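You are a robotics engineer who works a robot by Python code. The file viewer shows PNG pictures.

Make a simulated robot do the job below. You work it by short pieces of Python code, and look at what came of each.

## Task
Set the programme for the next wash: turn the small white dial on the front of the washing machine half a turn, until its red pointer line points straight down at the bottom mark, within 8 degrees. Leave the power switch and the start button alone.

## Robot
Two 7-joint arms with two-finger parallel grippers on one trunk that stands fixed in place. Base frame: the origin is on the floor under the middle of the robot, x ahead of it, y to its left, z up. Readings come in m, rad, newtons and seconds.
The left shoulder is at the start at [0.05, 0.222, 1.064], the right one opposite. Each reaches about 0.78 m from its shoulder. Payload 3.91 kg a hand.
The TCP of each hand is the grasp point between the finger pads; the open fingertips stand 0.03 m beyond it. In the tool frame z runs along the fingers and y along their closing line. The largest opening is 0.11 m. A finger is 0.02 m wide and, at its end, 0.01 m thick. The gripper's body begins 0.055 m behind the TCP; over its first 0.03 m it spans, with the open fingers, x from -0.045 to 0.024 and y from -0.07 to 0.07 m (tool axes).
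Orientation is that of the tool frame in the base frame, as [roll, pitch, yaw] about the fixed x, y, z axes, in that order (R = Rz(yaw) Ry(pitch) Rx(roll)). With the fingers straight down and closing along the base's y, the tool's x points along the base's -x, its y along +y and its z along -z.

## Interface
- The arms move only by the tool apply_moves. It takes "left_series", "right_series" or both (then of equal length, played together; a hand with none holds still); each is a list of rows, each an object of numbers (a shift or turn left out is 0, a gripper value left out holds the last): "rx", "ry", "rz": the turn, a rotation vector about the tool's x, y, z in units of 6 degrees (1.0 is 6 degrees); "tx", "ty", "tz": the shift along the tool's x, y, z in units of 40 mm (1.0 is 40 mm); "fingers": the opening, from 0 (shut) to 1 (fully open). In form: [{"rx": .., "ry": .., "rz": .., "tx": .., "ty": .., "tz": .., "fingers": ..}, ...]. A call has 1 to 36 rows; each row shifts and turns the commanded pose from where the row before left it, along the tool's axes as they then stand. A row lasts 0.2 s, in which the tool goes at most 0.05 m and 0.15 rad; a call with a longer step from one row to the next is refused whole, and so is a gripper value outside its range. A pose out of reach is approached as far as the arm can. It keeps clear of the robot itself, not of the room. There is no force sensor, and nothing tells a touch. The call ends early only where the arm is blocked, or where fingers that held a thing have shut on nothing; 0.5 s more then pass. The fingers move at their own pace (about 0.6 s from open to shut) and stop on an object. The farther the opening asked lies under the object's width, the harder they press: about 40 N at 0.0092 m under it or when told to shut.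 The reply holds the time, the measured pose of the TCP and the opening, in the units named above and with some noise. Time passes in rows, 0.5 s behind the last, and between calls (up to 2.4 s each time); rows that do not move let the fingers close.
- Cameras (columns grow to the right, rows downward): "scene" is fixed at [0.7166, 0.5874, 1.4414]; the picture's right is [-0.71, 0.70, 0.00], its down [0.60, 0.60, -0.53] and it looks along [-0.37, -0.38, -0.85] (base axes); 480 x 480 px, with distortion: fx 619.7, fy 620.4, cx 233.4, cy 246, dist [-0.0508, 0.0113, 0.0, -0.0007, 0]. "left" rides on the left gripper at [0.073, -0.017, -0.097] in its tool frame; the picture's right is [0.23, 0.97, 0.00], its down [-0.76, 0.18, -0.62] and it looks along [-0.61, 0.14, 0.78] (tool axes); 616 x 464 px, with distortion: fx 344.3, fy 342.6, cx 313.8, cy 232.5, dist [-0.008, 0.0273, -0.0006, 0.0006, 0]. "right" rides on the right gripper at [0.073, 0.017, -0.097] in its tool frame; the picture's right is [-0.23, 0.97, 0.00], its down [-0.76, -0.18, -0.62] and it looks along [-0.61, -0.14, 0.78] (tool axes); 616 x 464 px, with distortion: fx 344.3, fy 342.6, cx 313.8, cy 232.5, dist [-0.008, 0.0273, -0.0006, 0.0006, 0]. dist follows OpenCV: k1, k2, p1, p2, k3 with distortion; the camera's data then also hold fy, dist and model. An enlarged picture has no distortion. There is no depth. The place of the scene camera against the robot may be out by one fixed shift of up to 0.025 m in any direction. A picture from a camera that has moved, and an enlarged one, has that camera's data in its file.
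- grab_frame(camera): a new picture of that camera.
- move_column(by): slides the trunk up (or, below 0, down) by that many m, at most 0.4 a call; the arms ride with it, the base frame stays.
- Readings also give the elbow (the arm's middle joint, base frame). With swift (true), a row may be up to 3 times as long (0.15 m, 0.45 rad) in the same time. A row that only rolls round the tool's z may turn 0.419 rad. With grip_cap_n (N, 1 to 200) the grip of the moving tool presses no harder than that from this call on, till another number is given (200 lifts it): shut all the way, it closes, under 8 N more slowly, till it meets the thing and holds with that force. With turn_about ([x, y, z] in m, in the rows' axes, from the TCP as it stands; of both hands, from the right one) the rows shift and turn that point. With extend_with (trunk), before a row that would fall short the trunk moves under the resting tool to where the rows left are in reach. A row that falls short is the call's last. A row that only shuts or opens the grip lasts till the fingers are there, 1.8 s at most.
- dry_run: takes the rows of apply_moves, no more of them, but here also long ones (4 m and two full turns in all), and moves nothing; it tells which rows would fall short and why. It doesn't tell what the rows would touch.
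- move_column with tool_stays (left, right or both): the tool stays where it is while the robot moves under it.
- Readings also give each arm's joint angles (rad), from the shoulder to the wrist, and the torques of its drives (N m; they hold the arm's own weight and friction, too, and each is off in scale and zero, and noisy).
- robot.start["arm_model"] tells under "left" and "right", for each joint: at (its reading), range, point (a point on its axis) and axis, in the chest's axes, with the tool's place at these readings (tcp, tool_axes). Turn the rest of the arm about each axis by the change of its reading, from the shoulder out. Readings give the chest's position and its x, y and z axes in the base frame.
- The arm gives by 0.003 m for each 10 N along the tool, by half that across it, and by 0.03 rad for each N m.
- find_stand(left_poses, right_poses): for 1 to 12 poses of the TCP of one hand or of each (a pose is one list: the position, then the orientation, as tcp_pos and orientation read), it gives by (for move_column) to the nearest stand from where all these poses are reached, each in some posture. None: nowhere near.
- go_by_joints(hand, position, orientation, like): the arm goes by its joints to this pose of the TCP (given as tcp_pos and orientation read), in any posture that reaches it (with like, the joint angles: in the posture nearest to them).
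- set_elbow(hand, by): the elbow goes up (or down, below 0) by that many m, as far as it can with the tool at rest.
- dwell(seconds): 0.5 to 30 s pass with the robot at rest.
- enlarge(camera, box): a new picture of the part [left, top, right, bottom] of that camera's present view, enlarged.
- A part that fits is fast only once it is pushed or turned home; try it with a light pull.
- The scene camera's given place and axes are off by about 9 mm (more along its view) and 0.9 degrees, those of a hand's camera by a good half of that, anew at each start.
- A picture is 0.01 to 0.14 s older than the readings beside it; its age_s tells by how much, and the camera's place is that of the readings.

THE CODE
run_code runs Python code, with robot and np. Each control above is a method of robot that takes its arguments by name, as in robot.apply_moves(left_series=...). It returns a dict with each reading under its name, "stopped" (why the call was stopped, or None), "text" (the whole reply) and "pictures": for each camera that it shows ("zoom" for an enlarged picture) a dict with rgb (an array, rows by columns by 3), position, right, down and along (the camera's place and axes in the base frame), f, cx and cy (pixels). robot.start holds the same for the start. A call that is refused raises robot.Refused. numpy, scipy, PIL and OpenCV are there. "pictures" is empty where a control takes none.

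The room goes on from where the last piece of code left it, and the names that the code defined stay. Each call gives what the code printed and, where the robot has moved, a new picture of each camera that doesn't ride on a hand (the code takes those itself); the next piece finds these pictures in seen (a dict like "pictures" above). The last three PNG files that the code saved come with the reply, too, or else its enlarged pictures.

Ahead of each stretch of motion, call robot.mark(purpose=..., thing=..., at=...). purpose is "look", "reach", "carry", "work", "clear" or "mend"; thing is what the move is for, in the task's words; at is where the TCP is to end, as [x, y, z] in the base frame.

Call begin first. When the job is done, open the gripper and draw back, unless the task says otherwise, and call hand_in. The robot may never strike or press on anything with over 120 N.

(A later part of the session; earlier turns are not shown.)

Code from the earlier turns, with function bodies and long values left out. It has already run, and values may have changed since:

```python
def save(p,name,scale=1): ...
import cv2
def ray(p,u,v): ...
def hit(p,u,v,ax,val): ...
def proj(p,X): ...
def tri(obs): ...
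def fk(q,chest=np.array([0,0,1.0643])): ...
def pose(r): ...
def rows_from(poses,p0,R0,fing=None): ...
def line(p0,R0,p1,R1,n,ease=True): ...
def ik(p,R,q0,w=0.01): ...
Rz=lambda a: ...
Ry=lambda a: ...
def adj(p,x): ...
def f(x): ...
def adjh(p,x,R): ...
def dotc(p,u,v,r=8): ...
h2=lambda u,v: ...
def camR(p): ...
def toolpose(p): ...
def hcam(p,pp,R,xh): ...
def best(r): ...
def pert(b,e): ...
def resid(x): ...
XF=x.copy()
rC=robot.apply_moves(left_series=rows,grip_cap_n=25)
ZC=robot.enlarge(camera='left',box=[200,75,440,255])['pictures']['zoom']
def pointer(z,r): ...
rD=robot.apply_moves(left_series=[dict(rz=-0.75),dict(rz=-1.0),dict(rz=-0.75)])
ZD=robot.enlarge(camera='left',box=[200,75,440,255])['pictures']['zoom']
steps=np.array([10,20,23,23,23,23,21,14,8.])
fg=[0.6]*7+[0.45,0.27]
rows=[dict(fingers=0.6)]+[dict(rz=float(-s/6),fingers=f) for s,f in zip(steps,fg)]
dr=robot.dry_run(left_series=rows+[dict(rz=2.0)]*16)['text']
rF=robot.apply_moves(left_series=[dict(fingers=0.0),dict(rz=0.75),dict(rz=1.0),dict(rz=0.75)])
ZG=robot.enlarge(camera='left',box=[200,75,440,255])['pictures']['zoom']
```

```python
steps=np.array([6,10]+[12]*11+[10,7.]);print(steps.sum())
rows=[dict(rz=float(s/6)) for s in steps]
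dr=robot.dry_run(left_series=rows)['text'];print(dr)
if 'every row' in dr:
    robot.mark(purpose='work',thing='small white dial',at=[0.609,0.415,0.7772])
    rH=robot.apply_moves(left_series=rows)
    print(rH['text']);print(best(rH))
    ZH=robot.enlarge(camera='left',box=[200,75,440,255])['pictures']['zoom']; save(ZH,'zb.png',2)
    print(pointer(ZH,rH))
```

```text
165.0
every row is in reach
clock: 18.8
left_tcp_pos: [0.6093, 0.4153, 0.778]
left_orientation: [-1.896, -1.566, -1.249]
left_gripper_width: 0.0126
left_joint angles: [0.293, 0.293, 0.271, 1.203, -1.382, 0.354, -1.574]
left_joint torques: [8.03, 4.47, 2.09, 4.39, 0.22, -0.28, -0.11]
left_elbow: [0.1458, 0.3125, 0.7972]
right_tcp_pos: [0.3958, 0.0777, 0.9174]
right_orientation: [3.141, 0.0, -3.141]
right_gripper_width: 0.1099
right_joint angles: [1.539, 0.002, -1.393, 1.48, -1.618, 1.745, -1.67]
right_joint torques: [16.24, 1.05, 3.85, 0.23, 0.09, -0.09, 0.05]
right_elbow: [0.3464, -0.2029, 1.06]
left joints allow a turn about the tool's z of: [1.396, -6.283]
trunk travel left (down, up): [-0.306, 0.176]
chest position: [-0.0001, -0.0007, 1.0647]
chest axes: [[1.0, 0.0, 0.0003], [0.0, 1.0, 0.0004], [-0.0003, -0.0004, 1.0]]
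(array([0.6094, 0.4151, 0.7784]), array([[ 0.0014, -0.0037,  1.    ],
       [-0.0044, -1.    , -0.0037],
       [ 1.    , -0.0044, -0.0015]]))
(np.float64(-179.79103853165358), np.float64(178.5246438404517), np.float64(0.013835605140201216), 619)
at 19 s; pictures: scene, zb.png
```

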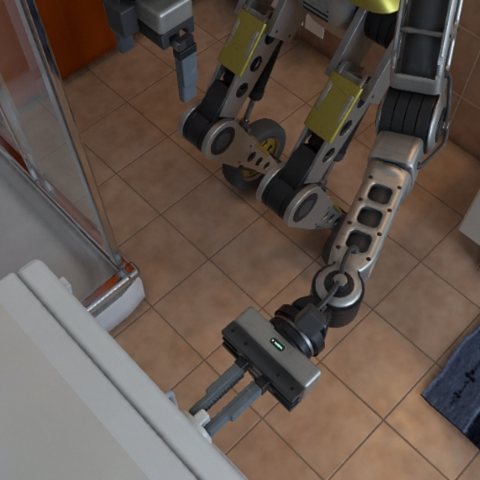

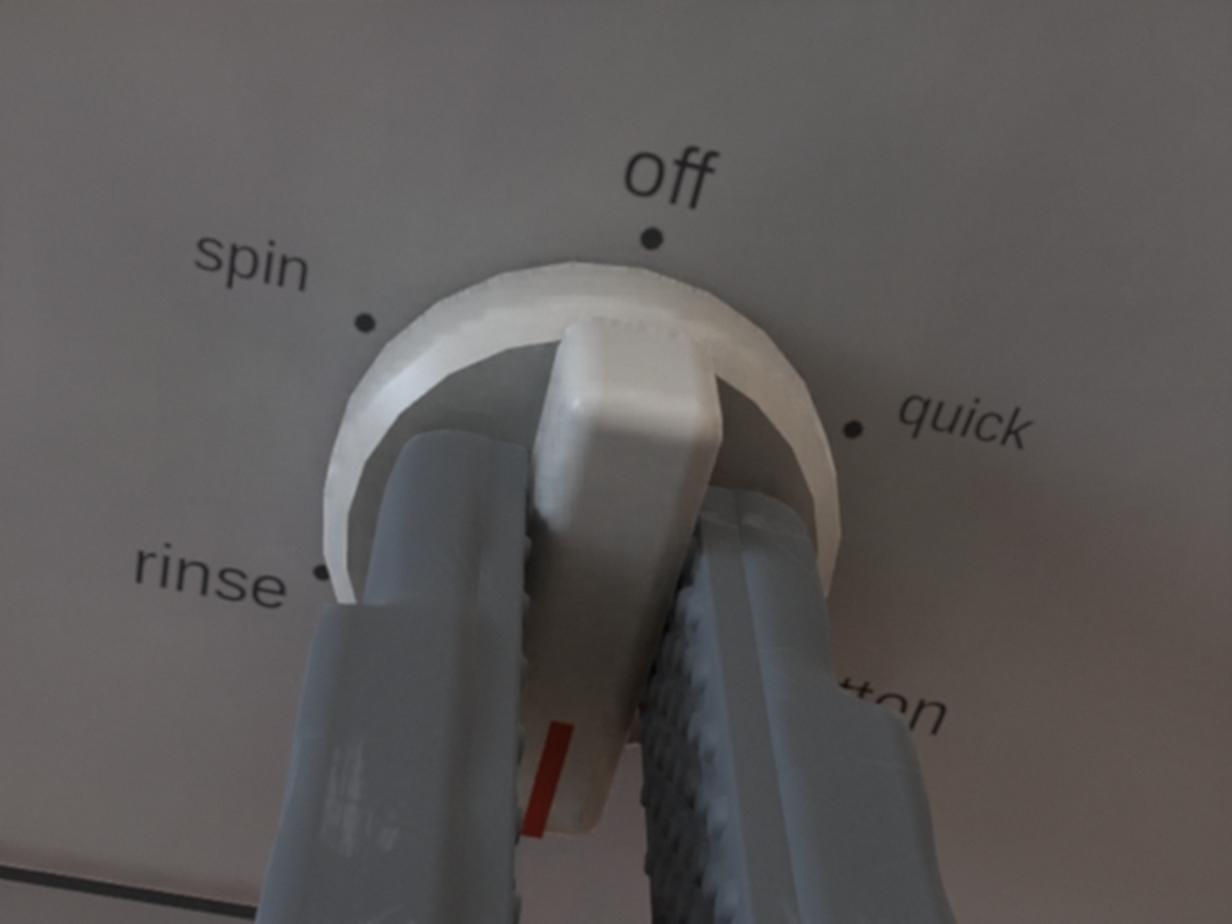

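```python
robot.mark(purpose='clear',thing='small white dial',at=[0.479,0.415,0.7775])
rows=[dict(fingers=0.4)]+[dict(tz=-t,fingers=f) for t,f in zip([0.4,0.8,0.85,0.8,0.4],[0.55,0.7,0.85,1.0,1.0])]
rI=robot.apply_moves(left_series=rows)
print(rI['text'])
LI=robot.grab_frame(camera='left')['pictures']['left']; save(LI,'left.png',1.5)
u,v=proj(LI,[0.64,0.4156,0.7772])
ZI=robot.enlarge(camera='left',box=[int(u-80),int(v-60),int(u+80),int(v+60)])['pictures']['zoom']; save(ZI,'zb.png',2)
print(pointer(ZI,rI))
```

```text
clock: 20.8
left_tcp_pos: [0.4787, 0.4166, 0.7783]
left_orientation: [-1.629, -1.568, -1.511]
left_gripper_width: 0.1094
left_joint angles: [-0.176, 0.288, 0.393, 1.684, -1.386, 0.342, -1.417]
left_joint torques: [4.78, 4.63, 2.43, 5.82, 0.45, -0.12, -0.06]
left_elbow: [0.0165, 0.3143, 0.7828]
right_tcp_pos: [0.3959, 0.078, 0.9174]
right_orientation: [3.141, 0.0, -3.141]
right_gripper_width: 0.1099
right_joint angles: [1.541, 0.002, -1.391, 1.478, -1.616, 1.747, -1.67]
right_joint torques: [16.18, 1.29, 3.49, 0.84, 0.02, -0.13, 0.11]
right_elbow: [0.3476, -0.2017, 1.0587]
left joints allow a turn about the tool's z of: [1.571, -6.283]
trunk travel left (down, up): [-0.306, 0.176]
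chest position: [0.0001, -0.0004, 1.0639]
chest axes: [[1.0, 0.0, 0.0], [0.0, 1.0, 0.0], [0.0, 0.0, 1.0]]
(np.float64(-179.48793669215797), np.float64(-179.33384061076862), np.float64(0.01445470584311679), 605)
at 21 s; pictures: scene, left.png, zb.png
```

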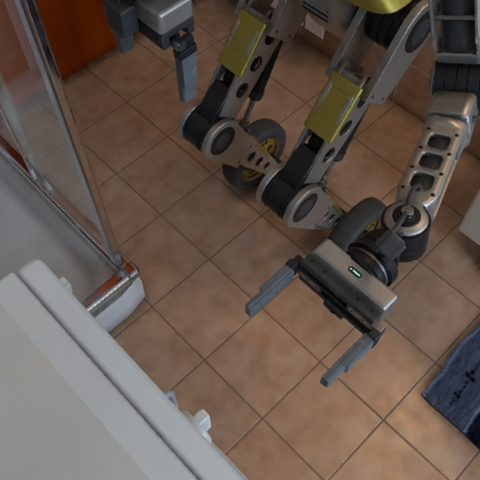

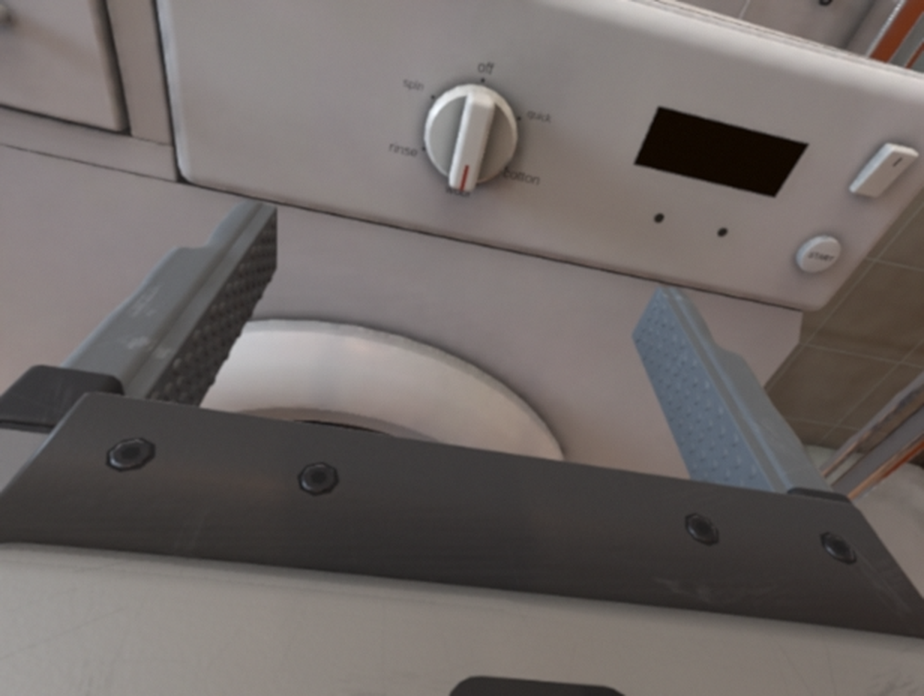

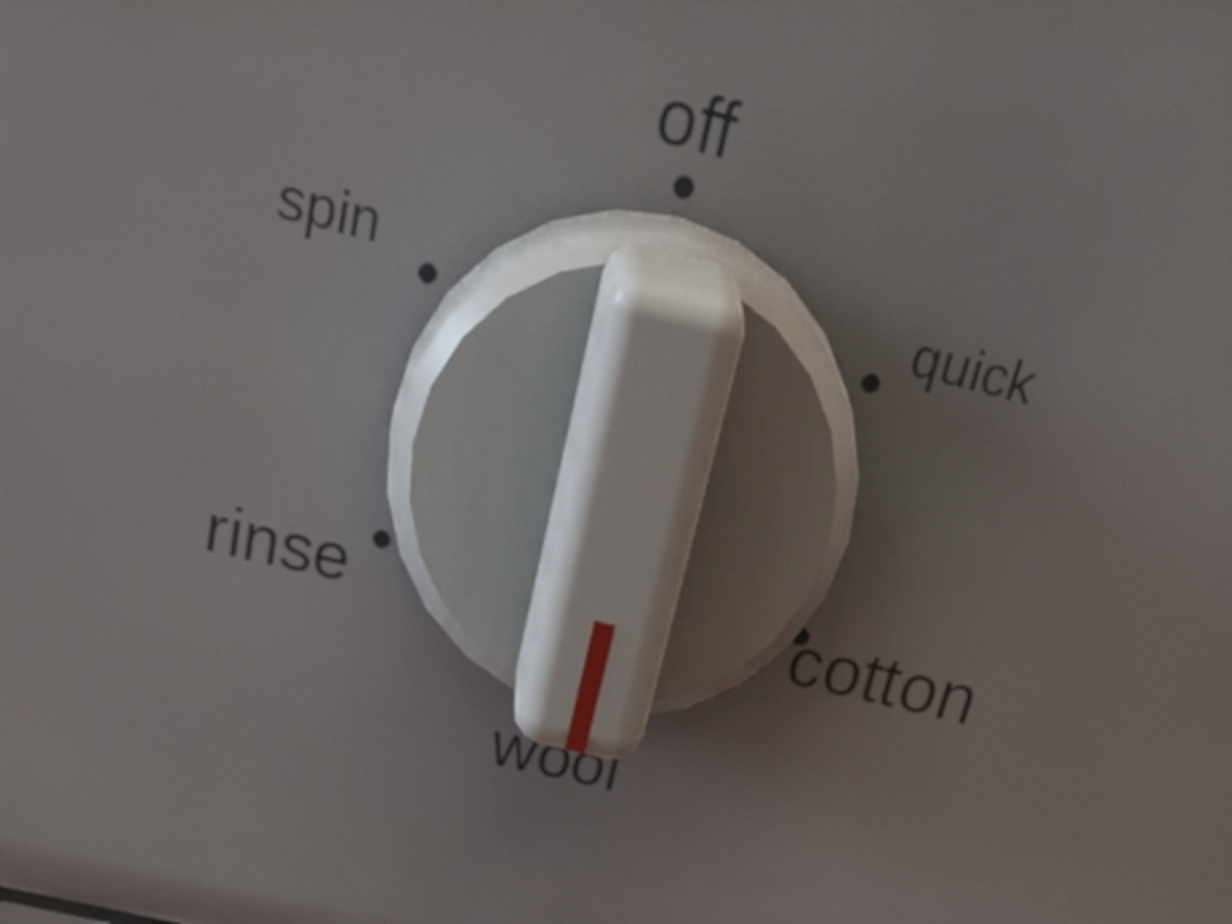

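Request:
hand_in()

```text
Handed in.
```

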